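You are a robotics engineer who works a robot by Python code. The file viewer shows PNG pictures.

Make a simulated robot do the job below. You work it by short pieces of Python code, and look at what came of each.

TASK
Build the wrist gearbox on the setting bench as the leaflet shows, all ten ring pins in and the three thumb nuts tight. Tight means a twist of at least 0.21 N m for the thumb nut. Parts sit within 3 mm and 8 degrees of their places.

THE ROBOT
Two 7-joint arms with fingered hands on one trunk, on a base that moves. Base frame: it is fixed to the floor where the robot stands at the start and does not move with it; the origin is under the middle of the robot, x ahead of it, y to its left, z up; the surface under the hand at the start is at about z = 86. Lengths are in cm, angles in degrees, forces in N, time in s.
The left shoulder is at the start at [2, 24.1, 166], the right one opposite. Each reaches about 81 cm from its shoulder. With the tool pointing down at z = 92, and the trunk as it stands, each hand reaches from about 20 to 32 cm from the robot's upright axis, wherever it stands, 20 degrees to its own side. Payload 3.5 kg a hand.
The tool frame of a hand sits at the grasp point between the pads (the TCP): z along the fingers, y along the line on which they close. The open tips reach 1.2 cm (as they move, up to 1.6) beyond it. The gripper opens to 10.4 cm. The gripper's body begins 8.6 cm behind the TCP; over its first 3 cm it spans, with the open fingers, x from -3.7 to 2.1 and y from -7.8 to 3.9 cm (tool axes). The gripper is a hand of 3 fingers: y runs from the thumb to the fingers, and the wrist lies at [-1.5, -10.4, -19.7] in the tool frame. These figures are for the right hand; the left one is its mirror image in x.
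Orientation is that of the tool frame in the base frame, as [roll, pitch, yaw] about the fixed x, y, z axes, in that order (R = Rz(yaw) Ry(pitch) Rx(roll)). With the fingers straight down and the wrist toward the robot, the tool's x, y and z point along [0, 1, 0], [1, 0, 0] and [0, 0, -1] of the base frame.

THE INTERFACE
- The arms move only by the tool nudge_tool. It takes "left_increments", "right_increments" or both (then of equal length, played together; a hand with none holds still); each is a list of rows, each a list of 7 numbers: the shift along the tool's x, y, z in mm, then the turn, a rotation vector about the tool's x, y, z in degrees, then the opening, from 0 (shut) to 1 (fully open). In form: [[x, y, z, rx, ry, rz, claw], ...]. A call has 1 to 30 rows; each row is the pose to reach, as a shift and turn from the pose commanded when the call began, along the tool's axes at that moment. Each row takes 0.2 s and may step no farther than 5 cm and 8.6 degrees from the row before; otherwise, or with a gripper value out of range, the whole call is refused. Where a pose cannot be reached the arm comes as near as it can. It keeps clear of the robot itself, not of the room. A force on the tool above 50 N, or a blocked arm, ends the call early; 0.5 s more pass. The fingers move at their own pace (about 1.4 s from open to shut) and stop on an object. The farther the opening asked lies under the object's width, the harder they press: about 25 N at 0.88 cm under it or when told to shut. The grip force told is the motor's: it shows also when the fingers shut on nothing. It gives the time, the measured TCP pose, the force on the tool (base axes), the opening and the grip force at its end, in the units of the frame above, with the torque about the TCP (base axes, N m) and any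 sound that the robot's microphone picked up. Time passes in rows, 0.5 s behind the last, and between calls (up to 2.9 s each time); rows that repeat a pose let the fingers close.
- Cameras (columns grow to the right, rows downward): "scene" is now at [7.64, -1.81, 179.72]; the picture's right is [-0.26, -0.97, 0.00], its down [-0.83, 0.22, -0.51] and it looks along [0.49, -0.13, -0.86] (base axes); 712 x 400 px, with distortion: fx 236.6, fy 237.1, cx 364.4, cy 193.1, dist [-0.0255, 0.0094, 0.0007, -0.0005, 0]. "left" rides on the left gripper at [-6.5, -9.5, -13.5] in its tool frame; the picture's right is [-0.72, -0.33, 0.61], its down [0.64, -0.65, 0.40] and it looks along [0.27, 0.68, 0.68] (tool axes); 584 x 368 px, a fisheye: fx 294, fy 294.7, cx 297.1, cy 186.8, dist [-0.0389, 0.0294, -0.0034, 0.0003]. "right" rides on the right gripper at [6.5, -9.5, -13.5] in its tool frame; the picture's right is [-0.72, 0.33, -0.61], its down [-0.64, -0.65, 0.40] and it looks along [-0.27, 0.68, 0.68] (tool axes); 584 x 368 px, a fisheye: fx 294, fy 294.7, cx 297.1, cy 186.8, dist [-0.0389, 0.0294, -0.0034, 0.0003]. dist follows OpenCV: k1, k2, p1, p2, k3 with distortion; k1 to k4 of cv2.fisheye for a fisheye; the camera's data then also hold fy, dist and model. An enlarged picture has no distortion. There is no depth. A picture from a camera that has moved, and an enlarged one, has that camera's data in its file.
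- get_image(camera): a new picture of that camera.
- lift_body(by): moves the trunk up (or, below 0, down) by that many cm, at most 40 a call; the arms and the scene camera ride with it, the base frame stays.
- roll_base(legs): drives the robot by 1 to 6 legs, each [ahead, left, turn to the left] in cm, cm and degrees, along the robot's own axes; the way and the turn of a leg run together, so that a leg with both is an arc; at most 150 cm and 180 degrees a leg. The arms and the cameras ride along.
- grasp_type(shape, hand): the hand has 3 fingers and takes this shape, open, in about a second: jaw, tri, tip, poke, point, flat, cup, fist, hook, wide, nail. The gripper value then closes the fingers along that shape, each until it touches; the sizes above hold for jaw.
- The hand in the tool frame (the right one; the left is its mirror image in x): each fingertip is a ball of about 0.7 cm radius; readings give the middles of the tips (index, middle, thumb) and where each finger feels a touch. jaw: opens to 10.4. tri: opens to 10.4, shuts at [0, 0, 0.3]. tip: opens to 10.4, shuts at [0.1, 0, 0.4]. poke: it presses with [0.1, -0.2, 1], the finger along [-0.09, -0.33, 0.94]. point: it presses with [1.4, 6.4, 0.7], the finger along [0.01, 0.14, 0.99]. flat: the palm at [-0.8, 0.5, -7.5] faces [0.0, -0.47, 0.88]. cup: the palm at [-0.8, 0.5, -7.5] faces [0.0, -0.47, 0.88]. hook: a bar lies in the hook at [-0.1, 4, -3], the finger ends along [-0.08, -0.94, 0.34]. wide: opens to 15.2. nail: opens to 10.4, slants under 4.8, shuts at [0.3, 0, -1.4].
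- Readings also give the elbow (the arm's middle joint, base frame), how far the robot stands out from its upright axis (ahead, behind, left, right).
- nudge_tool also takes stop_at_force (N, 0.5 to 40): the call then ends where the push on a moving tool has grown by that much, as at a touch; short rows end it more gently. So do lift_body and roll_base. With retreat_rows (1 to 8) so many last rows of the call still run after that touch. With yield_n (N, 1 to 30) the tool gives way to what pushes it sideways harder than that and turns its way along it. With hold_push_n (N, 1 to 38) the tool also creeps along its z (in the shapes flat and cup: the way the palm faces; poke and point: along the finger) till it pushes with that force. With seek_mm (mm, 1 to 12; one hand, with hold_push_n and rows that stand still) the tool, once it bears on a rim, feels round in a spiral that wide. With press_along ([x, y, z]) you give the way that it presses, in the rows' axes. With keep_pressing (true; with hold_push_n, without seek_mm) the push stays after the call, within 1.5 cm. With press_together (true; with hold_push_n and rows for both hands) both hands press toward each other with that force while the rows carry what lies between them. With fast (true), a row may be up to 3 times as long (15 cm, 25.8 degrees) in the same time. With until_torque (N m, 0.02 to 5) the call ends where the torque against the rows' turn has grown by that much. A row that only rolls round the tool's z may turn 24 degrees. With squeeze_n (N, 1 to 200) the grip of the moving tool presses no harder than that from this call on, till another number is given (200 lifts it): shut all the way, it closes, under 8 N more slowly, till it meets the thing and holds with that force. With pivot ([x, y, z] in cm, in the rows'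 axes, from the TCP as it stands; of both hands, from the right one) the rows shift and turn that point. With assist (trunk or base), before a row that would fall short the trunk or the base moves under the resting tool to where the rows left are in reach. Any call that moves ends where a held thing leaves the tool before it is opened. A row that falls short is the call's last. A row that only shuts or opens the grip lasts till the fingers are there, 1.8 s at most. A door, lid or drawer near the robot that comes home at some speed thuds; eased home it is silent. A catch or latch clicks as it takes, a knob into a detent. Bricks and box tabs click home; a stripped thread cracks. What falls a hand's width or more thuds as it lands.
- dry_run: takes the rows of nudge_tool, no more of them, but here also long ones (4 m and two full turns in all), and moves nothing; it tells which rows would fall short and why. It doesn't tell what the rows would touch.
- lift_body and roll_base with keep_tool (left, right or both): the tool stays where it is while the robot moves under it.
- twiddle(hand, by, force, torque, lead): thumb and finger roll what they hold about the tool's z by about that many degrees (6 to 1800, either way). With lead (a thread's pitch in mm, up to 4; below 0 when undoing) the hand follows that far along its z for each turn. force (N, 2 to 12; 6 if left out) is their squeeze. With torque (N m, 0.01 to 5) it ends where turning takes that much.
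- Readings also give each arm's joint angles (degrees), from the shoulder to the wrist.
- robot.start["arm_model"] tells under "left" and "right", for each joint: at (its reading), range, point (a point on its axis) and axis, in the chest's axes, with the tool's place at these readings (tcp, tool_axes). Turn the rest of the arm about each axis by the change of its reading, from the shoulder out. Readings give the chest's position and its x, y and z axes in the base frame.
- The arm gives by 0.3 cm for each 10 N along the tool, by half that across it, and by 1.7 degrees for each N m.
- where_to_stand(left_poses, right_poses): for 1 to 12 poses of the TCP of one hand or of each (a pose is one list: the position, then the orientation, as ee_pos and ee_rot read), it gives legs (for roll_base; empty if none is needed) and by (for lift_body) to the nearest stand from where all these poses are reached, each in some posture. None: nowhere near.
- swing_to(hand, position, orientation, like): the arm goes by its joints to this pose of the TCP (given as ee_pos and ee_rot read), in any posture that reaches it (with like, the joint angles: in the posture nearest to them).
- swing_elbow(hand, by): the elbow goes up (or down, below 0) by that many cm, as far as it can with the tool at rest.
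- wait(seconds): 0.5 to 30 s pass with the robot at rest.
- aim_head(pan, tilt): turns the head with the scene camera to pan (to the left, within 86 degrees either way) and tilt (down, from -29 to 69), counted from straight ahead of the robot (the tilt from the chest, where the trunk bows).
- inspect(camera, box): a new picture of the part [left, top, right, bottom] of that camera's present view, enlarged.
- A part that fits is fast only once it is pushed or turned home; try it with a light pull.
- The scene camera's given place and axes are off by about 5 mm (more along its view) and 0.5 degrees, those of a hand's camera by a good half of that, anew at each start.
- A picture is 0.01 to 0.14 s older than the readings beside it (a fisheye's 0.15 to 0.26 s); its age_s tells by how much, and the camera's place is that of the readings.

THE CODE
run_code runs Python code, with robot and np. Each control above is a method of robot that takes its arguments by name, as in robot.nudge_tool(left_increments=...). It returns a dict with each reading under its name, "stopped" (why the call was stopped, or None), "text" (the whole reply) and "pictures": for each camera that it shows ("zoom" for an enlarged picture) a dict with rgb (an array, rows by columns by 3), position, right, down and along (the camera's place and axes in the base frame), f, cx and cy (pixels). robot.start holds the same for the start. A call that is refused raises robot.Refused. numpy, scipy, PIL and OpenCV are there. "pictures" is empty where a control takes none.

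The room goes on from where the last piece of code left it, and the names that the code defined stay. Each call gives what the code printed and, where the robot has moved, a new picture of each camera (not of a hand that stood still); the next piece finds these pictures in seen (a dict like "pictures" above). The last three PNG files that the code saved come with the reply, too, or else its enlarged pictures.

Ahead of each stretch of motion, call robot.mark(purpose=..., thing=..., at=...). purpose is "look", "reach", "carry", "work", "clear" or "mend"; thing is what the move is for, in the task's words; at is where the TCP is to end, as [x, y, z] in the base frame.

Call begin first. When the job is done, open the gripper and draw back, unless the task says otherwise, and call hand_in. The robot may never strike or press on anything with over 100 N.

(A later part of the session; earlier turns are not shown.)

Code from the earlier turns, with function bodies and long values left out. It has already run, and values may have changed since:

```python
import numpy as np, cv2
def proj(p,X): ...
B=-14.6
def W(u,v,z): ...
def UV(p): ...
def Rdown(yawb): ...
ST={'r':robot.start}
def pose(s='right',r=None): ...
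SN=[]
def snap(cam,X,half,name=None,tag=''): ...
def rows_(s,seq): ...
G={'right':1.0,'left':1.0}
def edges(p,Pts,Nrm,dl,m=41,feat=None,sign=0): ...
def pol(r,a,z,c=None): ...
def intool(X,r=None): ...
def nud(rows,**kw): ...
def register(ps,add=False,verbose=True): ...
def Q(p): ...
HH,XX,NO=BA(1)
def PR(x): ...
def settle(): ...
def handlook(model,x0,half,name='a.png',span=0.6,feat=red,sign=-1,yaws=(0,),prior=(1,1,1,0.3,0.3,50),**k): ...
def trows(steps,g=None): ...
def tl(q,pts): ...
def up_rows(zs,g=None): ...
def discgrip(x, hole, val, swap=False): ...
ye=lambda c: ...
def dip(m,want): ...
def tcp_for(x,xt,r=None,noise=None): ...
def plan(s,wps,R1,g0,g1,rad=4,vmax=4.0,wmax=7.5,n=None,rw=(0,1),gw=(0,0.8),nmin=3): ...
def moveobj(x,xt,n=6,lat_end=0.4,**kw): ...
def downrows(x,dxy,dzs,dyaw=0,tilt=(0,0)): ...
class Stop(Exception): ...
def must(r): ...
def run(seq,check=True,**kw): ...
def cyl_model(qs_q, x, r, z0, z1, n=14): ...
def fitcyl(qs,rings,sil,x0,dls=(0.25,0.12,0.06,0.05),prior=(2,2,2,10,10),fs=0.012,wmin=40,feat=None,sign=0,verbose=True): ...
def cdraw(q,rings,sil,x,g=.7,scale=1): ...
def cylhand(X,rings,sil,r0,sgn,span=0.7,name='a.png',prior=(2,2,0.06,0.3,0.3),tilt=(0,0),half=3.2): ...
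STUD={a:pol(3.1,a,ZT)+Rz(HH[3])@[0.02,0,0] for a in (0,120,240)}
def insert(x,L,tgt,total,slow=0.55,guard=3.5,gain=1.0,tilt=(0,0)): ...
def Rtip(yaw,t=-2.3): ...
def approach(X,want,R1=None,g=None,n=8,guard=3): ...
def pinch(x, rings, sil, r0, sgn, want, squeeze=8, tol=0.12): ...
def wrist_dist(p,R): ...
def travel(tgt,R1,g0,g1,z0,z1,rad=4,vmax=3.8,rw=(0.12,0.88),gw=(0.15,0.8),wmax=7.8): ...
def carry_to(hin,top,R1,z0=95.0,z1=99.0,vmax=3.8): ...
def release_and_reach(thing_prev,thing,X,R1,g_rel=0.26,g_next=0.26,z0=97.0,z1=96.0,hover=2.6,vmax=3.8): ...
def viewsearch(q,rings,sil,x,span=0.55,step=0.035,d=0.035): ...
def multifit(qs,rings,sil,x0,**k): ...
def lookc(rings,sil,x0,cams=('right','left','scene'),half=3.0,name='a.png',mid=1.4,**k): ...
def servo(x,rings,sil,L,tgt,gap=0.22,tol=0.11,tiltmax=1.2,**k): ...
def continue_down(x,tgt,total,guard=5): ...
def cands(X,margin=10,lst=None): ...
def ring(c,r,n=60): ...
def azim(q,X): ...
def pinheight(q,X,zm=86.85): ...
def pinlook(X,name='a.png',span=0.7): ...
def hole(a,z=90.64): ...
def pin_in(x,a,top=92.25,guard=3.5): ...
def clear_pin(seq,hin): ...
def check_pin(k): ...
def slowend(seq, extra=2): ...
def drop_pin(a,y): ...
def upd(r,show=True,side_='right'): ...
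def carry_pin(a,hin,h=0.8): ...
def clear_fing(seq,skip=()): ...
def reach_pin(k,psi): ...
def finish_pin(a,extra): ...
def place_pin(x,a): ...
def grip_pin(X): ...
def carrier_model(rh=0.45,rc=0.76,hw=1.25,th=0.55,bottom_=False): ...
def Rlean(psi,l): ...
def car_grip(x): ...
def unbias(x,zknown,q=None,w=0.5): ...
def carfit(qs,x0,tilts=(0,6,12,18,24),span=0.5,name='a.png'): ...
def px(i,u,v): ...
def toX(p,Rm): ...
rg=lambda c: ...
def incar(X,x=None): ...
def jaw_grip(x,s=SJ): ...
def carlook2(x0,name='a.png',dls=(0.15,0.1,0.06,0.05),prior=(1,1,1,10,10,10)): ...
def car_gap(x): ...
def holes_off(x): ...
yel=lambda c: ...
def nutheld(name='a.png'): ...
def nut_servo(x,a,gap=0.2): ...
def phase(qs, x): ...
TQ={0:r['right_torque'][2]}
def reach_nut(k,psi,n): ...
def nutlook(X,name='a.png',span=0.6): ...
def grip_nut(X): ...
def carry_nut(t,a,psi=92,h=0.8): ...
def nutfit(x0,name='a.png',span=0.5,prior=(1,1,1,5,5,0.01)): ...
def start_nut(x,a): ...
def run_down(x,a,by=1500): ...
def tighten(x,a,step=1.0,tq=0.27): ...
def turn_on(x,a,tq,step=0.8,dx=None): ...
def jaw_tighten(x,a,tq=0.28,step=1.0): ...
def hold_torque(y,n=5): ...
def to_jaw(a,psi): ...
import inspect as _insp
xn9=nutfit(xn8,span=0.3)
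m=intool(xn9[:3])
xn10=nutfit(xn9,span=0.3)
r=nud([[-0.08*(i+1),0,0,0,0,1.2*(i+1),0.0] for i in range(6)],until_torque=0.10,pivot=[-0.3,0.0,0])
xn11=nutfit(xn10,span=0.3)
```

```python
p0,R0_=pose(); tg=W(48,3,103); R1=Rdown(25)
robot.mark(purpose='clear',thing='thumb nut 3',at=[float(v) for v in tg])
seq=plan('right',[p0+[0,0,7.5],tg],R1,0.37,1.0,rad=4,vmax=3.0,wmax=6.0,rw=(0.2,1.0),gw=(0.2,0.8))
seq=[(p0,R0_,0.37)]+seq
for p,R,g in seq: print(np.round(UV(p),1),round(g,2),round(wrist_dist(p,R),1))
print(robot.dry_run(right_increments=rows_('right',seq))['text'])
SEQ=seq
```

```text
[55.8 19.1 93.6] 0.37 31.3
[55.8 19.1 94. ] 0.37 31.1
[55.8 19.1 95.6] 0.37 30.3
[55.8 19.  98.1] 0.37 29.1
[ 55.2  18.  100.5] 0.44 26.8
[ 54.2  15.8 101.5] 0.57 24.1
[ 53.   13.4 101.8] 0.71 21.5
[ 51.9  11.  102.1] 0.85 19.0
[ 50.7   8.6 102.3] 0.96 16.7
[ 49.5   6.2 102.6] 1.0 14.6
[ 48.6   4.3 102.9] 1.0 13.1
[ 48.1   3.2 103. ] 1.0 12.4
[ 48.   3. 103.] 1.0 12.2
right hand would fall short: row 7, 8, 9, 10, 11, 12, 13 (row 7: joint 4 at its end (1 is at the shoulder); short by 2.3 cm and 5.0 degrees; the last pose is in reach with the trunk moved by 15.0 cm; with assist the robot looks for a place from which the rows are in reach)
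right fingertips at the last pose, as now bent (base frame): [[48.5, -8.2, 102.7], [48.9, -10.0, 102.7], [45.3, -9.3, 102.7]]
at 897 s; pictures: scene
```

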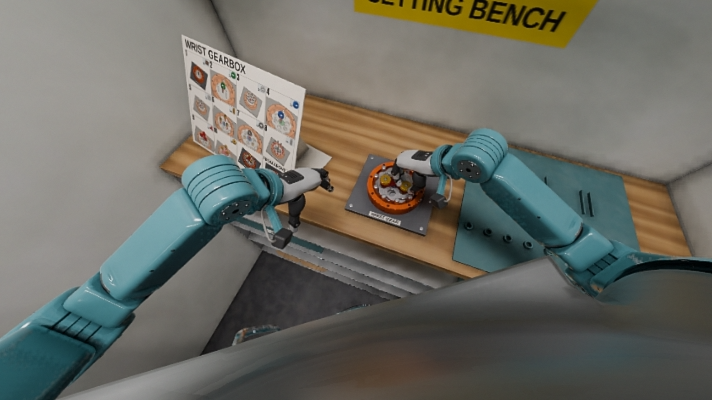

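```python
p0,R0_=pose()
for (u,v,z,ps) in [(60,3,101,20),(62,3,101,20),(64,3,101,20),(62,4,101,10),(64,4,101,30),(66,4,101,30),(62,5,100,15),(63,4,101,15)]:
    tg=W(u,v,z); R1=Rdown(ps)
    seq=[(p0,R0_,0.37)]+plan('right',[p0+[0,0,6.5],tg],R1,0.37,1.0,rad=3.5,vmax=3.0,wmax=6.5,rw=(0.15,1.0),gw=(0.2,0.8))
    cam=tg+R1@np.array([6.5,-9.5,-13.5]); d=pol(0,0,92)-cam; ang=np.degrees(np.arccos(d@(R1@np.array([-0.27,0.68,0.68]))/np.linalg.norm(d)))
    print((u,v,z,ps),len(seq),round(min(wrist_dist(p,R) for p,R,g in seq),1),round(ang),robot.dry_run(right_increments=rows_('right',seq))['text'][:60])
```

```text
(60, 3, 101, 20) 13 23.3 42 right hand would fall short: row 10, 11, 12, 13 (row 10: joi
(62, 3, 101, 20) 13 25.0 45 every row is in reach
right fingertips at the last pose, as 
(64, 3, 101, 20) 13 26.3 49 every row is in reach
right fingertips at the last pose, as 
(62, 4, 101, 10) 16 24.7 48 every row is in reach
right fingertips at the last pose, as 
(64, 4, 101, 30) 11 27.0 43 every row is in reach
right fingertips at the last pose, as 
(66, 4, 101, 30) 12 27.8 47 every row is in reach
right fingertips at the last pose, as 
(62, 5, 100, 15) 14 25.4 45 every row is in reach
right fingertips at the last pose, as 
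(63, 4, 101, 15) 14 25.6 48 every row is in reach
right fingertips at the last pose, as
at 897 s; pictures: scene
```

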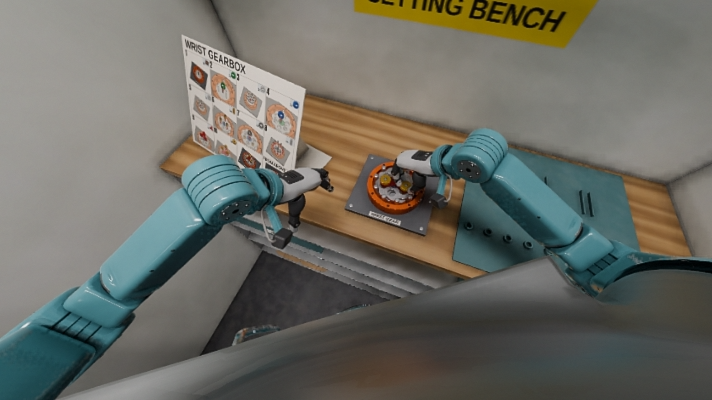

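```python
r=ST['r']; print(r['time'],G,UV(pose()[0]),r['right_width'],r['right_finger_force'])
p0,R0_=pose()
if G['right']==0.0 and abs(p0[2]-93.63)<0.3:
    tg=W(65,2,102); R1=Rdown(30)
    seq=[(p0,R0_,0.37)]+plan('right',[p0+[0,0,7.0],tg],R1,0.37,1.0,rad=3.5,vmax=3.0,wmax=6.5,rw=(0.18,1.0),gw=(0.22,0.8))
    for p,R,g in seq: print(np.round(UV(p),1),round(g,2),round(wrist_dist(p,R),1))
    robot.mark(purpose='clear',thing='thumb nut 3',at=[float(v) for v in tg])
    r=run(seq); print(r['text'])
```

```text
897.0 {'right': 0.0, 'left': 1.0} [55.794 19.111 93.6  ] 1.87 24.9
[55.8 19.1 93.6] 0.37 31.3
[55.8 19.1 94. ] 0.37 31.1
[55.8 19.1 95.7] 0.37 30.3
[55.9 19.  98.3] 0.37 29.0
[ 56.6  17.5 100.5] 0.43 27.8
[ 58.   15.1 100.9] 0.55 27.3
[ 59.3  12.6 101.1] 0.7 27.0
[ 60.6  10.2 101.3] 0.84 27.0
[ 61.9   7.7 101.5] 0.96 27.2
[ 63.2   5.3 101.7] 1.0 27.6
[ 64.3   3.3 101.9] 1.0 28.1
[ 64.9   2.2 102. ] 1.0 28.4
[ 65.   2. 102.] 1.0 28.5
t 900.7  uvz [ 64.92   1.79 102.09] [179.9, 0.0, 105.0] F [0.6, -0.6, 0.3] w 9.91 gf 0.0 touch None
time: 900.7
left_ee_pos: [48.38, 24.91, 97.96]
left_ee_rot: [-179.9, 0.0, 63.6]
left_ft_force: [0.1, 0.5, -0.2]
left_torque: [0.0, 0.01, 0.04]
left_width: 10.34
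left_finger_force: 0.0
left_shape: jaw
left_fingertips: [[-0.58, 5.77, 0.31], [1.14, 5.92, 0.42], [-0.04, -5.84, 0.16]]
left_joint angles: [36.4, 26.3, -54.5, 125.4, 32.3, -82.6, 22.5]
left_elbow: [22.17, 50.03, 106.91]
right_ee_pos: [63.28, -14.63, 102.09]
right_ee_rot: [179.9, 0.0, 105.0]
right_ft_force: [0.6, -0.6, 0.3]
right_torque: [-0.02, -0.03, 0.01]
right_width: 9.91
right_finger_force: 0.0
right_shape: jaw
right_fingertips: [[0.63, 5.8, 0.29], [-1.11, 5.88, 0.45], [-0.02, -5.93, 0.22]]
right_joint angles: [-11.0, 46.6, 21.8, 133.6, 42.4, -84.5, 23.3]
right_elbow: [32.73, -33.69, 109.78]
right joints allow a turn about the tool's z of: [50.0, -220.0]
trunk travel left (down, up): [-39.3, 36.1]
robot x, y, heading: [14.93, 9.56, 20.4]
stands out: [44.4, 24.0, 42.4, 54.1]
chest position: [17.11, 10.23, 129.99]
chest axes: [[0.9351, 0.3483, -0.0649], [-0.3491, 0.9371, 0.0], [0.0609, 0.0226, 0.9979]]
head pan, tilt: [-15.1, 59.3]
at 901 s; pictures: scene, right
```

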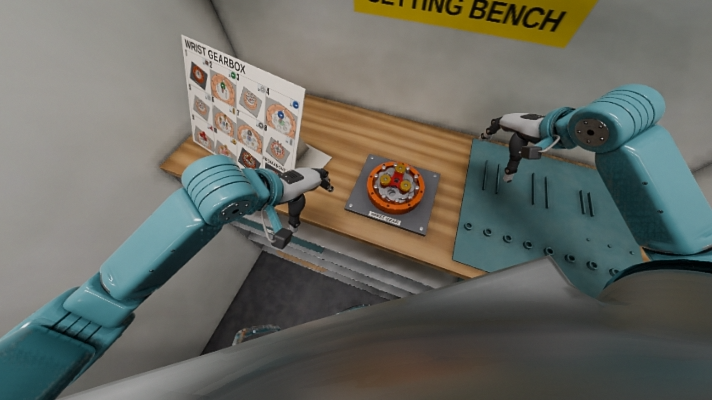

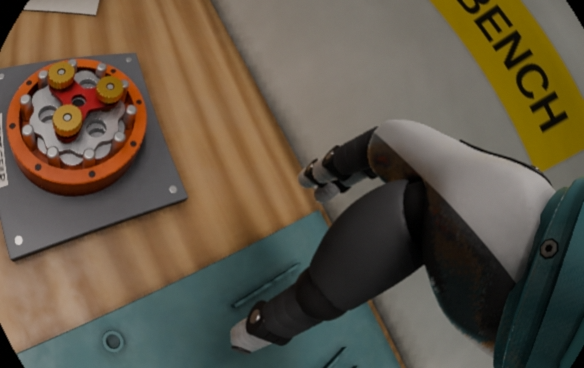

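```python
from PIL import Image
for a in (0,120,240):
    x=nutfit(np.r_[STUD[a][:2],93.66,0,0,0],span=0.3,name=None); print(a,'off stud',np.round(x[:2]-STUD[a][:2],2),'top',round(x[2],2),phase(ST['qs'],x))
ims=[]
for c in ('scene','left','right'):
    s=snap(c,pol(0,0,91),8.5); im=Image.fromarray(np.asarray(s['rgb']).astype('uint8')); w,h=im.size
    m=min(w,h); ims.append(im.resize((int(w*600/h),600),Image.LANCZOS))
ims=[i.crop(((i.size[0]-620)//2,0,(i.size[0]+620)//2,600)) if i.size[0]>620 else i for i in ims]
o=Image.new('RGB',(sum(i.size[0] for i in ims),600)); xx=0
for i in ims: o.paste(i,(xx,0)); xx+=i.size[0]
o.save('final.png')
z=robot.inspect(camera='scene',box=[175,30,310,185])['pictures']['zoom']['rgb']; im=Image.fromarray(z); im.resize((im.size[0]*2,im.size[1]*2),Image.LANCZOS).save('leaf.png')
z=robot.inspect(camera='scene',box=[430,120,680,310])['pictures']['zoom']['rgb']; Image.fromarray(z).save('mat.png')
```

```text
pose rel [ 3.119 -0.006 93.661] tilt(u,v axes) [-0.277  0.421] yaw 14.55 inl [0.92, 0.95, 0.88]
  views agree [0.01 0.02 0.02] in tool [19.37  6.13  8.44]
0 off stud [-0.   -0.01] top 93.66 [(1.7, 0.024), (1.6, 0.023), (1.6, 0.021)]
pose rel [-1.541  2.683 93.658] tilt(u,v axes) [-0.377  0.694] yaw 14.55 inl [0.8, 0.94, 0.91]
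  views agree [0.02 0.02 0.03] in tool [24.01  3.4   8.44]
120 off stud [-0.01  0.  ] top 93.66 [(8.3, 0.013), (8.8, 0.022), (8.5, 0.023)]
pose rel [-1.533 -2.7   93.65 ] tilt(u,v axes) [-0.365  0.493] yaw 14.55 inl [0.89, 0.88, 0.96]
  views agree [0.02 0.02 0.03] in tool [19.32  0.75  8.44]
240 off stud [-0.01 -0.01] top 93.65 [(9.8, 0.022), (10.2, 0.004), (9.6, 0.023)]
at 901 s; pictures: final.png, leaf.png, mat.png
```

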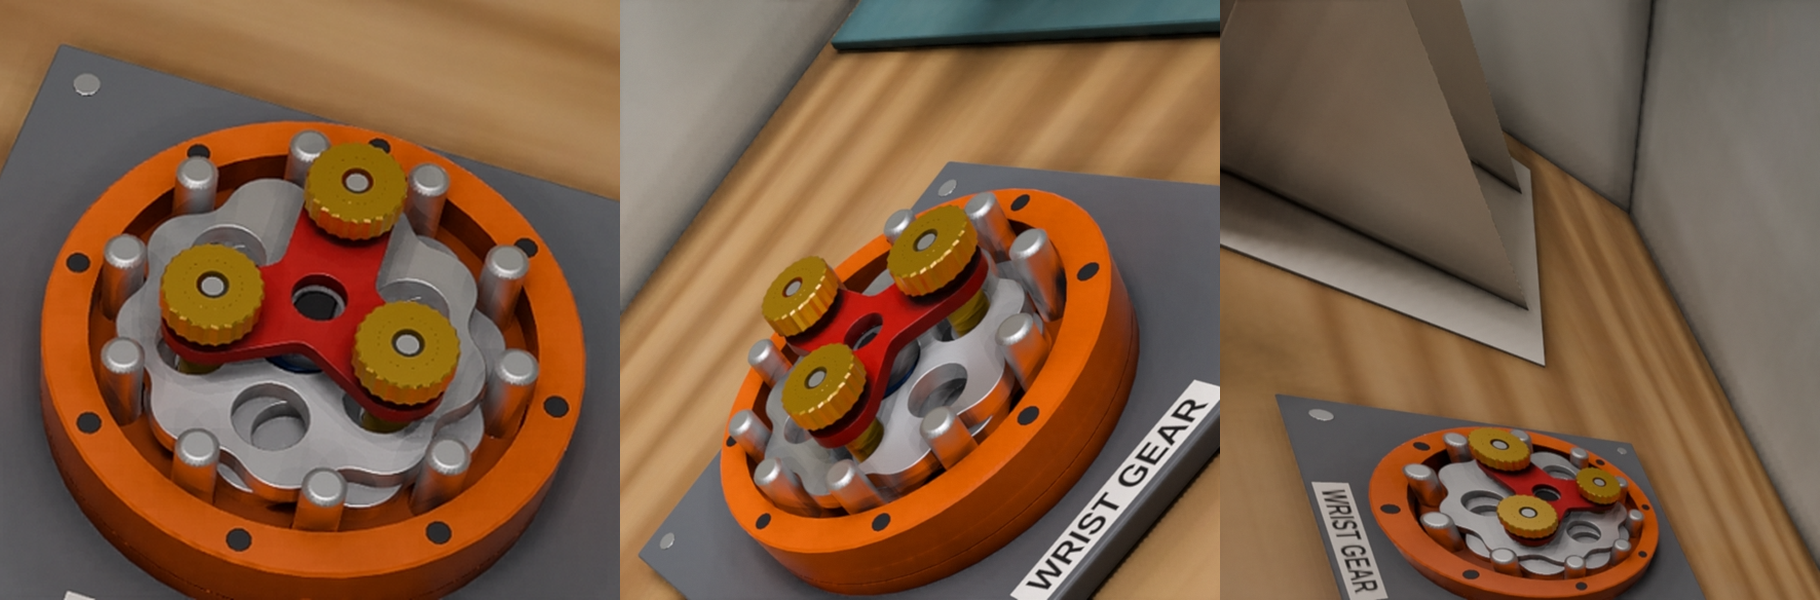

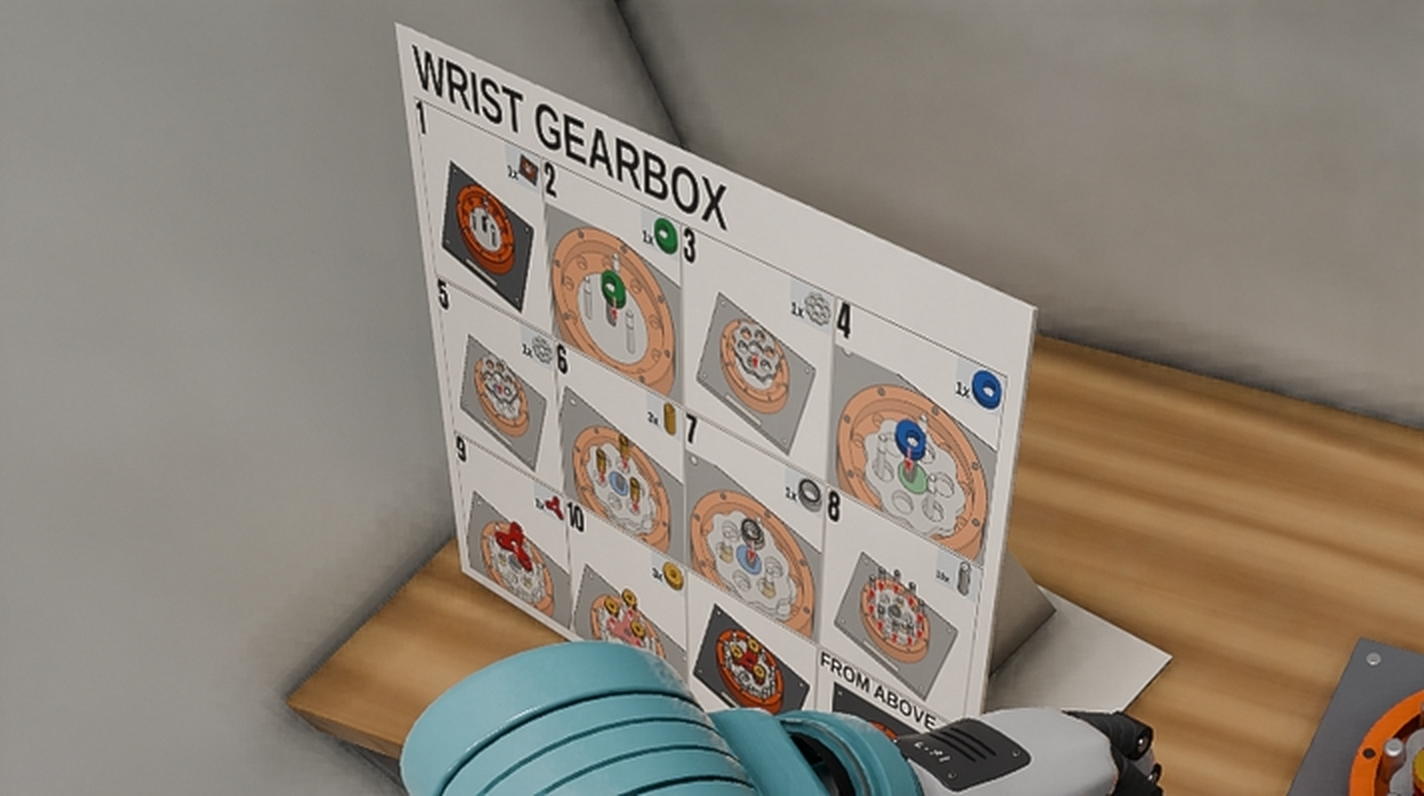

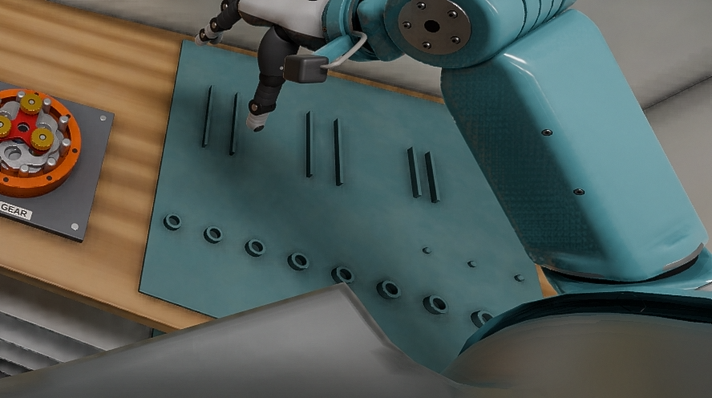

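```python
import os,glob,time
print(type(ST['qs'][0]), [k for k in dir(ST['qs'][0]) if not k.startswith('__')][:40] if not isinstance(ST['qs'][0],dict) else ST['qs'][0].keys())
print(ST.keys())
def has_img(v,d=0):
    if d>3: return 0
    if isinstance(v,np.ndarray): return int(v.ndim==3 and v.shape[0]>100)
    if isinstance(v,dict): return sum(has_img(x,d+1) for x in list(v.values())[:300])
    if isinstance(v,(list,tuple)): return sum(has_img(x,d+1) for x in v[:300])
    return 0
names=[k for k,v in list(globals().items()) if not k.startswith('_') and has_img(v)]
print([(k,has_img(globals()[k])) for k in names])
print(list(globals().keys())[-70:])
fs=sorted(glob.glob('**/*.png',recursive=True),key=os.path.getmtime); print(len(fs),[(f,int(time.time()-os.path.getmtime(f))) for f in fs[-25:]])
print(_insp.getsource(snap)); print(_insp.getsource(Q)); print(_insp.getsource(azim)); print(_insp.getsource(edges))
```

```text
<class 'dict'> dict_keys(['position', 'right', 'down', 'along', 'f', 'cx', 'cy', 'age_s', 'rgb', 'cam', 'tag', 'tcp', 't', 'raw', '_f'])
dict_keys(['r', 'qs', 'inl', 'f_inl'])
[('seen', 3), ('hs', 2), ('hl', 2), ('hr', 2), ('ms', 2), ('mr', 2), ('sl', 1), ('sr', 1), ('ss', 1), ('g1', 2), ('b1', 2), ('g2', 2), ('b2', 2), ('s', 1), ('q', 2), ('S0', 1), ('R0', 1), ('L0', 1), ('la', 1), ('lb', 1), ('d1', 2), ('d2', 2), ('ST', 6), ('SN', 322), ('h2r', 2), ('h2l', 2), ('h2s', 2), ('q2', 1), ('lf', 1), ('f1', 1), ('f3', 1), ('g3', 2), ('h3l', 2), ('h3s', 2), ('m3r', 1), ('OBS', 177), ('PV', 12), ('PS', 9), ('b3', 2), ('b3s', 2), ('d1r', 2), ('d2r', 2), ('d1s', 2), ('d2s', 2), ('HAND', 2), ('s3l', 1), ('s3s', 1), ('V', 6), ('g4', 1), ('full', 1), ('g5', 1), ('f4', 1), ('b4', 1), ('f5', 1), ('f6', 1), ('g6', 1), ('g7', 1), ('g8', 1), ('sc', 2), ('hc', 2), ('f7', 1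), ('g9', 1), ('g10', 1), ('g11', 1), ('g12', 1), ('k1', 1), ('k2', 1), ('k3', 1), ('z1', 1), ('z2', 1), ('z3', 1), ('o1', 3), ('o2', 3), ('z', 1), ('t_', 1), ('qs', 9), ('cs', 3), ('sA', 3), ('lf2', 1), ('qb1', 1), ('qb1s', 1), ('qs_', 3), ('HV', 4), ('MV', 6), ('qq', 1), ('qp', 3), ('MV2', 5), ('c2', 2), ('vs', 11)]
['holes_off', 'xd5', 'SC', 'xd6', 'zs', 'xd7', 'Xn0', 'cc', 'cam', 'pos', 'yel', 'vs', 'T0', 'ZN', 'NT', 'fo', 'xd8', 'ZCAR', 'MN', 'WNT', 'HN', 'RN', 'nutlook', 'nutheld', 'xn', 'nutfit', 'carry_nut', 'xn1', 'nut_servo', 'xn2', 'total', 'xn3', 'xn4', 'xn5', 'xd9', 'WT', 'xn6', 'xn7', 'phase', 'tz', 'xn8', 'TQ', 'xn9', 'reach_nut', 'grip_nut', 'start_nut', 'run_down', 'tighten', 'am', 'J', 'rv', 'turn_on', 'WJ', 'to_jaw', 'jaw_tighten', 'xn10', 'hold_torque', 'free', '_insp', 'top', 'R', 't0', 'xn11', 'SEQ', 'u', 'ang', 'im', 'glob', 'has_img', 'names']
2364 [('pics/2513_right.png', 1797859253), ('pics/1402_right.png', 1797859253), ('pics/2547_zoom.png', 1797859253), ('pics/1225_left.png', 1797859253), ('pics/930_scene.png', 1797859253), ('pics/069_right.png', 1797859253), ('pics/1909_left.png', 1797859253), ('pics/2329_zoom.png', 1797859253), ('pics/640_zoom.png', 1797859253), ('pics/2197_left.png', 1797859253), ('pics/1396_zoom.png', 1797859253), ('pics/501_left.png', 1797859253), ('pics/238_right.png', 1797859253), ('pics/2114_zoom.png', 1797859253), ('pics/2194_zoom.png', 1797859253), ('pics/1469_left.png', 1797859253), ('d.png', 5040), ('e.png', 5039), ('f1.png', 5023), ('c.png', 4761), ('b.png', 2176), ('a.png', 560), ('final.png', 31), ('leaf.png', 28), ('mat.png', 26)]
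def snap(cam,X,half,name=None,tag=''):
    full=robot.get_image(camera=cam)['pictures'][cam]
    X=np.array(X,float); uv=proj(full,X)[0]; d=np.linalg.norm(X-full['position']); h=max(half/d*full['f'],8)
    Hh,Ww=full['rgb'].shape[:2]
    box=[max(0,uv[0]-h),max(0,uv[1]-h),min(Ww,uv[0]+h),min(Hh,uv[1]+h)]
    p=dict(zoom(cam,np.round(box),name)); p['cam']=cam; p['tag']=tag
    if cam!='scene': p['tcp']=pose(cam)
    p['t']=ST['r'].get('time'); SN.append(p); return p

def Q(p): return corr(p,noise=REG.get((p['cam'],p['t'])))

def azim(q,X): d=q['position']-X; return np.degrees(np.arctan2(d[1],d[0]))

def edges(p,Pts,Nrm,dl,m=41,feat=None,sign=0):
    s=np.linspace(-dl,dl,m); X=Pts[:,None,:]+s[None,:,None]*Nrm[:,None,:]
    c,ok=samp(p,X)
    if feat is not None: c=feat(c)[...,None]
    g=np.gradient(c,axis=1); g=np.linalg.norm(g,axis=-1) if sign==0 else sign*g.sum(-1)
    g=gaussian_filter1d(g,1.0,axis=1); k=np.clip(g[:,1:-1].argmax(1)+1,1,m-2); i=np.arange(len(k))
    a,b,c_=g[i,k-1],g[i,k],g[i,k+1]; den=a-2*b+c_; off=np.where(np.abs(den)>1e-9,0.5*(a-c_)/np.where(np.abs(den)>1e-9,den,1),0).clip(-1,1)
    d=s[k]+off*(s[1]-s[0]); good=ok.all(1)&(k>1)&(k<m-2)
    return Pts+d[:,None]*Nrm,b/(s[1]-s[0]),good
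at 901 s; pictures: none, as the robot has not moved
```

```python
print(len(SN))
rowsH={}
for p in SN:
    if p['t'] is None or p['t']<700: continue
    try: q=Q(p)
    except Exception as e: continue
    Hh,Ww=q['rgb'].shape[:2]
    for a in (0,120,240):
        X=np.r_[STUD[a][:2],93.66]; uv=proj(q,X)[0]; rp=1.4*q['f']/np.linalg.norm(X-q['position'])
        if not(0.7*rp<uv[0]<Ww-0.7*rp and 0.9*rp<uv[1]<Hh-0.2*rp): continue
        try: ph=phase([q],np.r_[X,0,0,0])[0]
        except Exception as e: continue
        if ph[1]>=0.014: rowsH.setdefault((a,p['t']),[]).append((p['cam'][0],int(rp),)+ph)
for a in (0,120,240):
    print('--- nut at',a)
    for (b,t),v in sorted(rowsH.items()):
        if b==a: print(t,v)
```

```text
930
--- nut at 0
723.8 [('l', 34, 10.0, 0.014)]
731.6 [('l', 34, 9.9, 0.016)]
734.2 [('r', 39, 10.3, 0.016)]
740.0 [('l', 34, 9.9, 0.021)]
746.8 [('l', 34, 9.9, 0.014)]
753.2 [('r', 39, 9.8, 0.018), ('l', 34, 10.1, 0.02)]
756.1 [('l', 34, 10.5, 0.019)]
766.8 [('l', 34, 10.4, 0.024)]
770.8 [('l', 34, 10.2, 0.016)]
787.9 [('l', 34, 10.4, 0.019)]
790.9 [('r', 41, 7.6, 0.015), ('s', 33, 1.3, 0.02)]
845.4 [('l', 34, 9.5, 0.017)]
850.5 [('r', 42, 9.7, 0.016)]
855.4 [('s', 33, 6.1, 0.015)]
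881.4 [('s', 33, 6.3, 0.02)]
885.6 [('s', 33, 9.6, 0.02)]
891.8 [('r', 41, 0.3, 0.02)]
900.7 [('r', 12, 2.0, 0.015), ('r', 76, 1.1, 0.025), ('l', 34, 1.1, 0.021), ('l', 81, 1.2, 0.023), ('s', 33, 2.7, 0.014), ('s', 79, 1.3, 0.022), ('r', 12, 2.0, 0.016), ('l', 34, 1.1, 0.021), ('s', 33, 2.9, 0.017), ('r', 12, 1.8, 0.015), ('l', 34, 1.2, 0.02), ('s', 33, 3.2, 0.016), ('s', 33, 2.4, 0.016), ('l', 34, 1.1, 0.021), ('r', 12, 3.4, 0.018)]
--- nut at 120
723.8 [('r', 143, 6.2, 0.02), ('l', 39, 5.6, 0.02), ('l', 92, 5.7, 0.022), ('s', 35, 4.7, 0.017), ('s', 82, 5.7, 0.015)]
731.6 [('l', 92, 8.0, 0.02), ('s', 82, 9.3, 0.015)]
734.2 [('l', 39, 8.8, 0.014), ('l', 92, 9.0, 0.02), ('s', 82, 9.7, 0.018)]
740.0 [('r', 44, 7.0, 0.016), ('r', 144, 6.0, 0.022), ('l', 92, 5.2, 0.019), ('s', 82, 5.0, 0.017)]
746.8 [('r', 46, 3.8, 0.017), ('r', 143, 3.7, 0.016), ('l', 39, 2.4, 0.017), ('l', 92, 2.6, 0.019), ('s', 82, 2.4, 0.021)]
753.2 [('r', 43, 3.2, 0.02), ('r', 135, 2.7, 0.024), ('l', 39, 3.0, 0.021), ('l', 92, 2.7, 0.024), ('s', 82, 2.2, 0.019)]
756.1 [('r', 42, 3.2, 0.018), ('r', 141, 2.9, 0.023), ('l', 39, 2.6, 0.021), ('l', 92, 2.7, 0.024), ('s', 82, 2.4, 0.019)]
766.8 [('r', 142, 1.3, 0.016), ('l', 92, 1.8, 0.02), ('s', 82, 3.6, 0.017)]
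770.8 [('r', 45, 2.7, 0.015), ('r', 143, 2.8, 0.021), ('l', 39, 2.9, 0.022), ('l', 92, 2.5, 0.024)]
787.9 [('l', 39, 3.1, 0.022)]
790.9 [('l', 39, 2.9, 0.021), ('s', 82, 2.5, 0.019)]
845.4 [('l', 39, 3.4, 0.019), ('s', 35, 3.5, 0.017), ('s', 82, 3.0, 0.02)]
850.5 [('r', 41, 3.9, 0.014), ('l', 39, 2.4, 0.014)]
855.4 [('r', 40, 10.4, 0.015), ('s', 82, 6.5, 0.014)]
878.3 [('r', 45, 9.8, 0.018), ('s', 34, 9.5, 0.014)]
881.4 [('l', 39, 8.8, 0.017), ('s', 82, 9.2, 0.014)]
884.0 [('l', 39, 8.0, 0.015), ('s', 35, 9.7, 0.014), ('s', 82, 8.5, 0.016)]
885.6 [('l', 39, 8.5, 0.022)]
891.8 [('s', 82, 9.1, 0.017)]
895.5 [('r', 44, 8.4, 0.019), ('s', 34, 9.3, 0.015), ('s', 82, 8.8, 0.018)]
900.7 [('l', 39, 8.6, 0.017), ('l', 92, 8.8, 0.022), ('s', 34, 9.8, 0.017), ('s', 82, 8.9, 0.021), ('l', 39, 8.4, 0.016), ('l', 92, 8.7, 0.022), ('s', 34, 9.9, 0.017), ('s', 82, 8.5, 0.021), ('l', 39, 8.4, 0.016), ('s', 34, 9.8, 0.017), ('s', 82, 8.2, 0.018), ('s', 34, 10.1, 0.016), ('l', 38, 8.6, 0.016)]
--- nut at 240
723.8 [('r', 48, 7.6, 0.015)]
787.9 [('l', 87, 12.3, 0.018), ('s', 34, 0.9, 0.015)]
790.9 [('l', 87, 4.7, 0.018), ('s', 35, 1.2, 0.015)]
845.4 [('r', 49, 1.4, 0.022), ('r', 141, 1.7, 0.021)]
850.5 [('r', 48, 1.7, 0.016), ('r', 136, 1.9, 0.023), ('l', 37, 0.4, 0.018), ('l', 88, 1.3, 0.017), ('s', 34, 0.9, 0.015), ('s', 83, 1.2, 0.018)]
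855.4 [('r', 143, 3.2, 0.018), ('l', 88, 2.8, 0.019), ('s', 83, 4.5, 0.02)]
881.4 [('r', 50, 9.2, 0.017), ('l', 37, 14.6, 0.018), ('s', 35, 0.9, 0.019), ('s', 83, 0.1, 0.018)]
884.0 [('r', 51, 0.0, 0.019), ('r', 145, 14.3, 0.022), ('l', 87, 13.7, 0.022), ('s', 35, 13.9, 0.014), ('s', 83, 12.8, 0.019)]
885.6 [('r', 50, 0.1, 0.015), ('r', 143, 15.0, 0.021), ('l', 37, 13.7, 0.015), ('l', 87, 13.0, 0.019), ('s', 34, 13.5, 0.019), ('s', 83, 13.2, 0.02)]
891.8 [('s', 83, 11.5, 0.016)]
895.5 [('r', 141, 8.9, 0.017), ('s', 34, 8.1, 0.016), ('s', 83, 8.5, 0.023)]
900.7 [('s', 34, 9.1, 0.021), ('r', 57, 9.6, 0.022), ('s', 34, 9.1, 0.021), ('r', 61, 9.9, 0.021), ('s', 34, 9.2, 0.021), ('s', 83, 8.9, 0.024), ('s', 34, 8.9, 0.022)]
at 901 s; pictures: none, as the robot has not moved
```

```python
seen_t=[]
for p in SN:
    if p['t'] and p['t']>765 and p['cam']=='right' and p['t'] not in seen_t:
        seen_t.append(p['t']); P,R=p['tcp']; print(p['t'],'rel',np.round(UV(P)-[57.58,21.675,0],2),'psi',round((np.degrees(np.arctan2(R[1,1],R[0,1]))-B),1))
def tile(ts,cam,name,H=440):
    ims=[]
    for t in ts:
        c=[p for p in SN if p['t']==t and p['cam']==cam]
        if not c: continue
        im=Image.fromarray(c[0]['rgb']); w,h=im.size; im=im.crop((int(w*0.22),int(h*0.1),int(w*0.78),int(h*0.9))) ; w,h=im.size; ims.append(im.resize((int(w*H/h),H),Image.LANCZOS))
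    n=3; w=max(i.size[0] for i in ims); o=Image.new('RGB',(w*n,H*((len(ims)+n-1)//n)))
    for k,i in enumerate(ims): o.paste(i,(w*(k%n),H*(k//n)))
    o.save(name)
ts=[t for t in seen_t if 840<t<880]; print(ts)
tile(ts,'scene','h1.png'); tile(ts,'left','h2.png')
```

```text
766.8 rel [-2.05  3.08 93.61] psi 52.1
770.8 rel [-1.98  2.98 93.61] psi 51.7
777.8 rel [  3.72 -58.12  91.08] psi 12.2
780.7 rel [  3.95 -58.27  88.24] psi 11.7
787.9 rel [-1.56 -2.6  95.33] psi 98.1
790.9 rel [-1.42 -2.43 94.04] psi 98.1
845.4 rel [-1.44 -2.27 93.65] psi 98.4
850.5 rel [-1.94 -2.78 96.64] psi 103.9
855.4 rel [-1.59 -2.84 93.7 ] psi 103.9
878.3 rel [-2.31 -2.23 93.47] psi 59.7
881.4 rel [-2.91 -2.09 93.58] psi 60.3
884.0 rel [-0.63 -3.35 93.66] psi 86.5
885.6 rel [-1.65 -2.78 93.52] psi 86.5
891.8 rel [-1.83 -2.47 93.63] psi 69.8
895.5 rel [-1.85 -2.43 93.63] psi 63.0
900.7 rel [  7.34 -19.88 102.09] psi 29.6
[845.4, 850.5, 855.4, 878.3]
at 901 s; pictures: h1.png, h2.png
```

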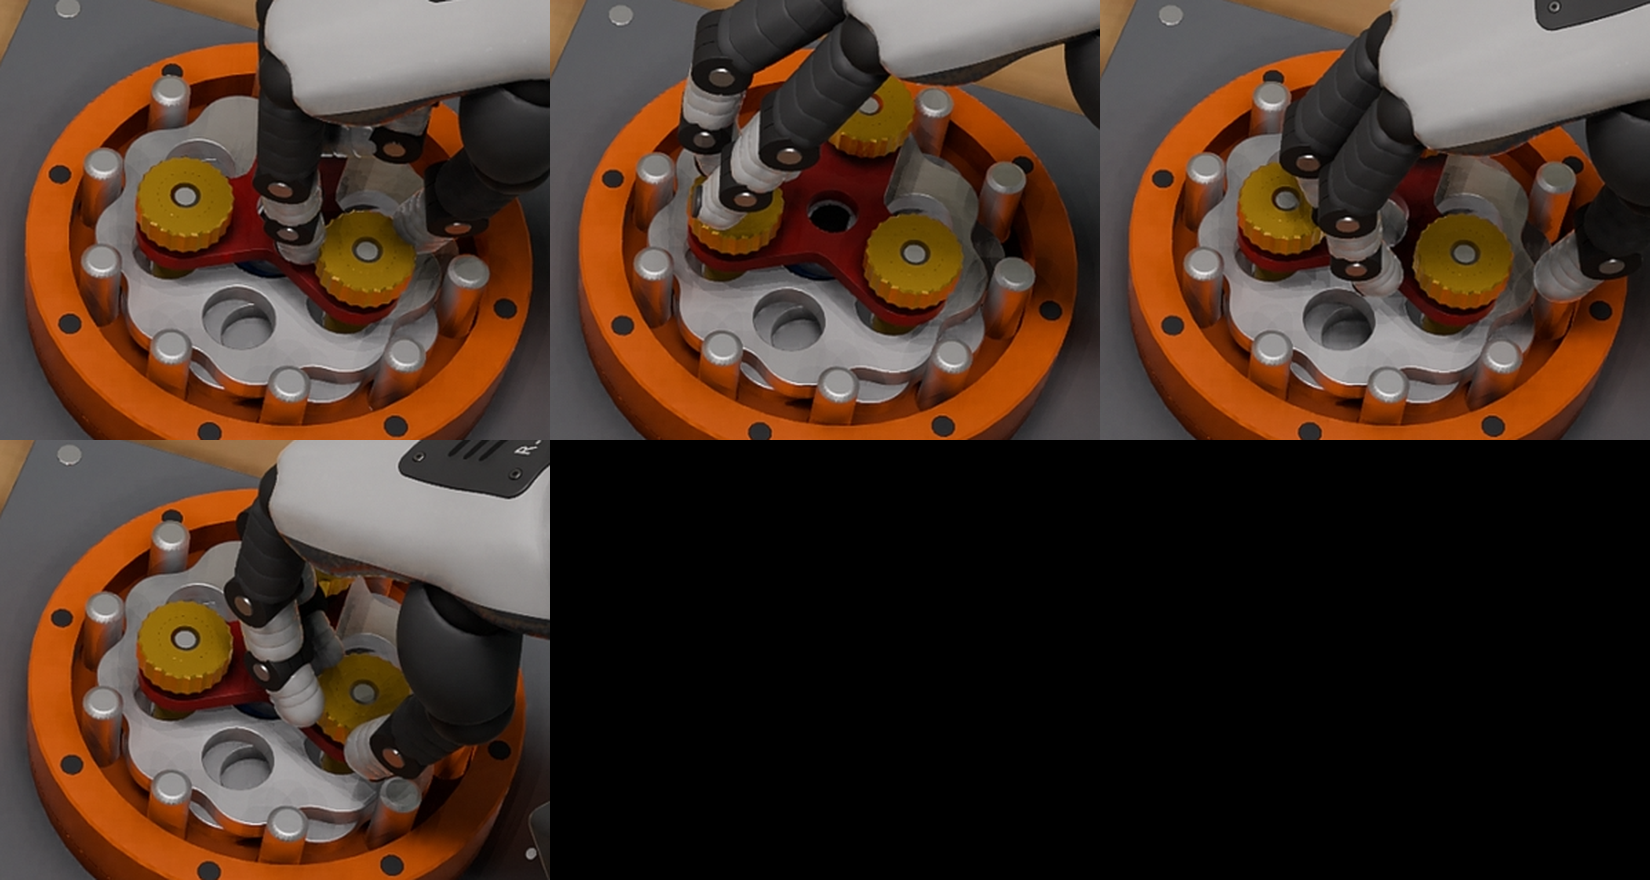

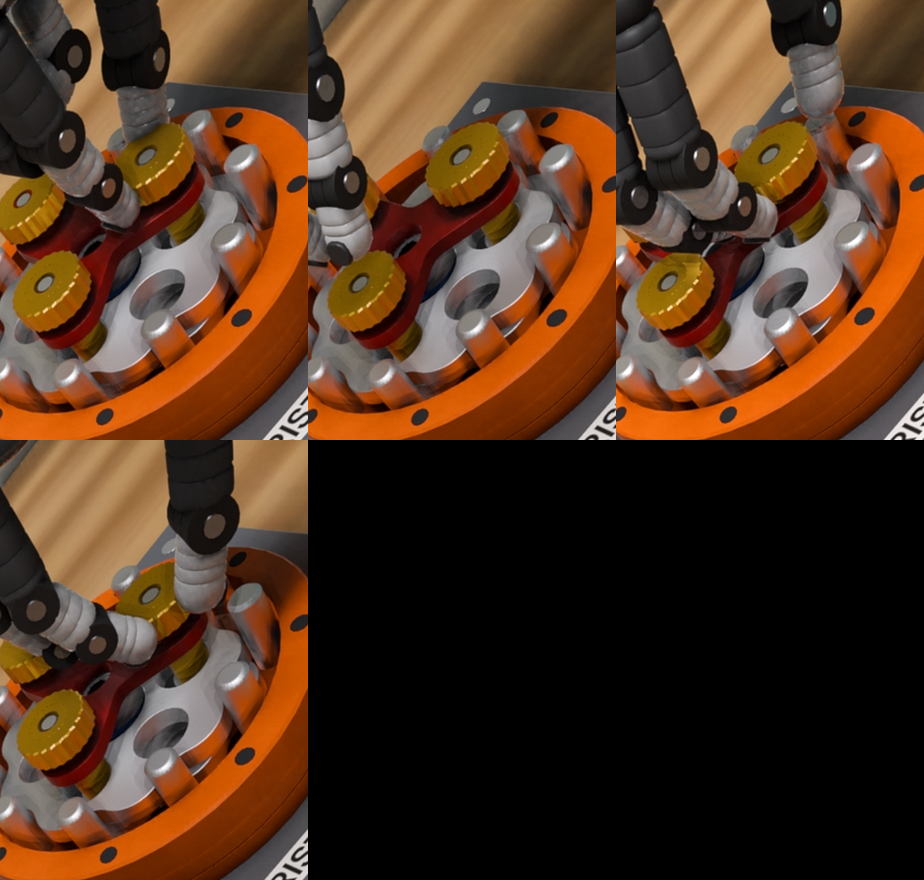

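```python
WJ2=np.array([-0.12,0.03,-0.07])
def phases():
    out={}
    for a in (0,120,240):
        X=np.r_[STUD[a][:2],93.66]; qs=[]
        for c in ('right','left','scene'):
            try:
                if a==0: register(snap(c,pol(0,0,HH[2]),8.5),verbose=False)
                qs.append(Q(snap(c,X-[0,0,0.8],2.8)))
            except Exception as e: pass
        out[a]=phase(qs,np.r_[X,0,0,0])
    print('t',ST['r']['time'],out); return out
def over_nut(a,psi,z0,name):
    R1=Rtip(psi,-1.5); top=np.r_[STUD[a][:2],93.66]; tg=top-R1@WJ2
    robot.mark(purpose='reach',thing=name,at=[float(v) for v in tg])
    return top,R1,tg
top,R1,tg=over_nut(0,68,None,'thumb nut 1')
hov=tg+[0,0,1.9]; p0,R0_=pose()
seq=plan('right',[np.r_[hov[:2],99.5],hov],R1,1.0,0.35,rad=3.0,vmax=3.0,wmax=6.5,rw=(0.0,0.8),gw=(0.0,0.6))
for p,R,g in seq: print(np.round(UV(p),1),round(g,2),round(wrist_dist(p,R),1))
must(run(seq)); settle()
xa=nutfit(np.r_[top,0,0,0],span=0.3); print(phase(ST['qs'],xa),ST['r']['right_fingertips'],ST['r']['right_joint angles'])
```

```text
[ 64.8   2.2 102. ] 0.99 28.3
[ 64.4   4.1 101.8] 0.92 28.4
[ 63.8   6.8 101.4] 0.78 28.8
[ 63.2   9.6 101.1] 0.62 29.4
[ 62.6  12.3 100.7] 0.47 30.3
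[ 62.   15.1 100.4] 0.36 31.4
[ 61.4  17.9 100. ] 0.35 32.6
[60.8 20.5 99.3] 0.35 33.9
[60.6 21.7 97.2] 0.35 34.9
[60.6 21.7 95.8] 0.35 35.5
[60.6 21.7 95.5] 0.35 35.6
t 903.3  uvz [60.73 21.78 95.41] [178.8, 0.1, 143.3] F [0.5, -0.2, -0.8] w 3.7 gf 0.0 touch None
pose rel [ 3.131 -0.003 93.646] tilt(u,v axes) [0.119 0.239] yaw 14.55 inl [0.94, 0.98, 0.89]
  views agree [0.01 0.01 0.02] in tool [-0.04 -0.15  1.76]
[(2.0, 0.022), (1.4, 0.023), (1.4, 0.023)] [[0.63, 2.5, 0.34], [-1.09, 2.63, 0.46], [0.04, -2.62, 0.27]] [18.9, 36.3, -21.0, 116.1, 41.6, -73.9, 1.2]
at 904 s; pictures: scene, right, a.png
```

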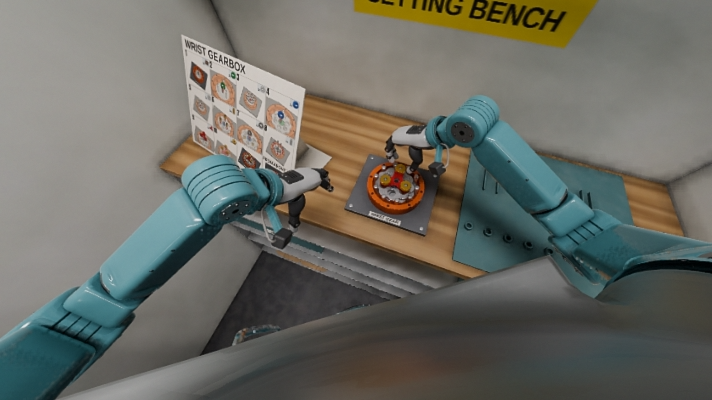

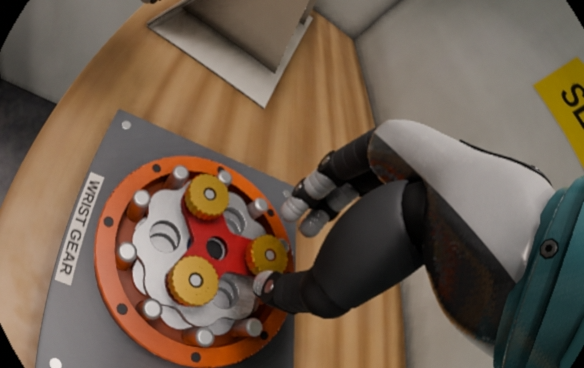

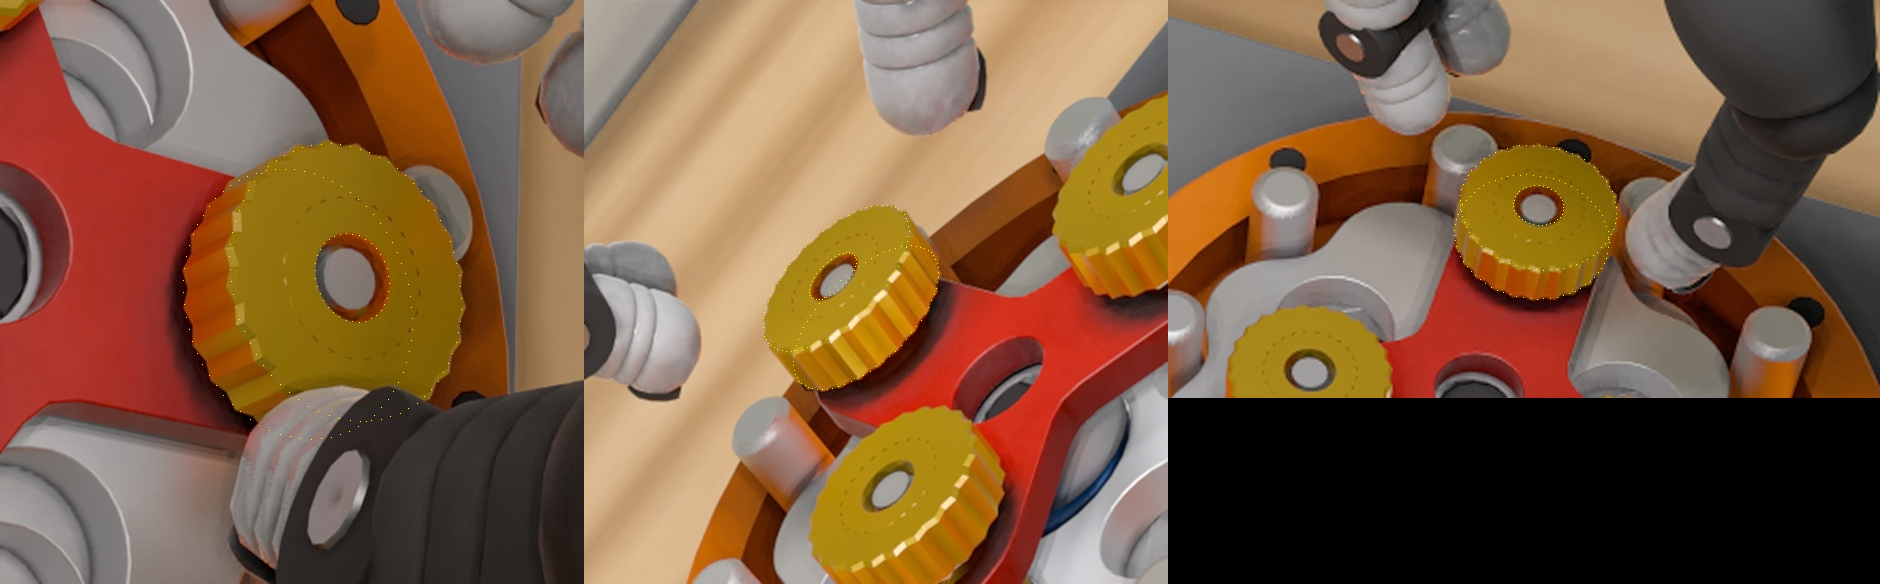

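```python
def down_and_tighten(x,a,name,tq=0.31,n=19):
    d=intool(x[:3])-WJ2
    r=nud(trows([d*[0.6,0.6,0.15],d*[1,1,0.4],d*[1,1,0.65],d*[1,1,0.87],d]),stop_at_force=4)
    if r['stopped']: raise Stop(r['stopped'])
    x=nutfit(x,span=0.3,name=None); print('before',phase(ST['qs'],x))
    m=intool(x[:3]); d=(m-WJ2)
    if abs(d[0])>0.3 or abs(d[1])>0.4 or abs(d[2])>0.3: raise Stop('not centred')
    d=d*0.6; d[np.abs(d)<0.05]=0
    robot.mark(purpose='work',thing=name,at=[float(v) for v in pose()[0]])
    r=must(nud([[*(10*d),0,0,0,0.0]],squeeze_n=200)); print('gripped',r['right_finger_force'],r['right_ft_force'],r['right_torque'])
    if r['right_finger_force']<15 or not all(r['right_touch']): raise Stop('weak grip')
    r=nud([[-0.07*(i+1),0,0,0,0,1.5*(i+1),0.0] for i in range(n)],until_torque=tq,pivot=[-0.12,0.03,0]); print(r['right_torque'],r['right_ft_force'])
    y=nutfit(x,span=0.3); print('after',phase(ST['qs'],y))
    TQ[a]=hold_torque(y,n=2); return y
xa=down_and_tighten(xa,0,'thumb nut 1')
```

```text
t 905.3  uvz [60.57 21.69 93.55] [178.8, 0.1, 143.3] F [0.5, -0.3, 0.3] w 3.7 gf 0.2 touch None
pose rel [ 3.125 -0.006 93.659] tilt(u,v axes) [0.278 0.197] yaw 14.55 inl [0.96, 0.98, 0.89]
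  views agree [0.01 0.01 0.  ] in tool [-0.13  0.04 -0.11]
before [(1.4, 0.026), (1.5, 0.023), (1.4, 0.024)]
t 906.8  uvz [60.56 21.72 93.53] [178.8, 0.1, 143.2] F [0.1, 1.6, -0.2] w 1.94 gf 20.2 touch [[0.47, 1.32, 0.36], [-0.78, 1.32, 0.29], [0.02, -1.37, 0.2]]
gripped 20.2 [0.1, 1.6, -0.2] [0.0, -0.01, -0.02]
t 912.3 stopped in row 18 (right hand): the torque grew by the amount asked; the commanded pose is now the measured one uvz [60.43 22.06 93.53] [178.7, -1.2, 120.5] F [-0.7, 2.7, 0.4] w 1.75 gf 25.3 touch [[0.28, 1.16, 0.39], [-0.82, 1.33, 0.38], [0.08, -1.27, 0.34]]
  >> stopped in row 18 (right hand): the torque grew by the amount asked; the commanded pose is now the measured one
[0.0, 0.0, 0.27] [-0.7, 2.7, 0.4]
pose rel [ 3.115 -0.013 93.641] tilt(u,v axes) [-0.607  1.108] yaw 14.55 inl [0.71, 0.83, 0.67]
  views agree [0.01 0.03 0.03] in tool [-0.46 -0.09 -0.12]
after [(6.3, 0.013), (7.6, 0.014), (4.8, 0.015)]
Tz [0.27, 0.28] mean 0.275 about the stud 0.270 [0.3 2.4 0.1]
at 913 s; pictures: scene, right, a.png
```

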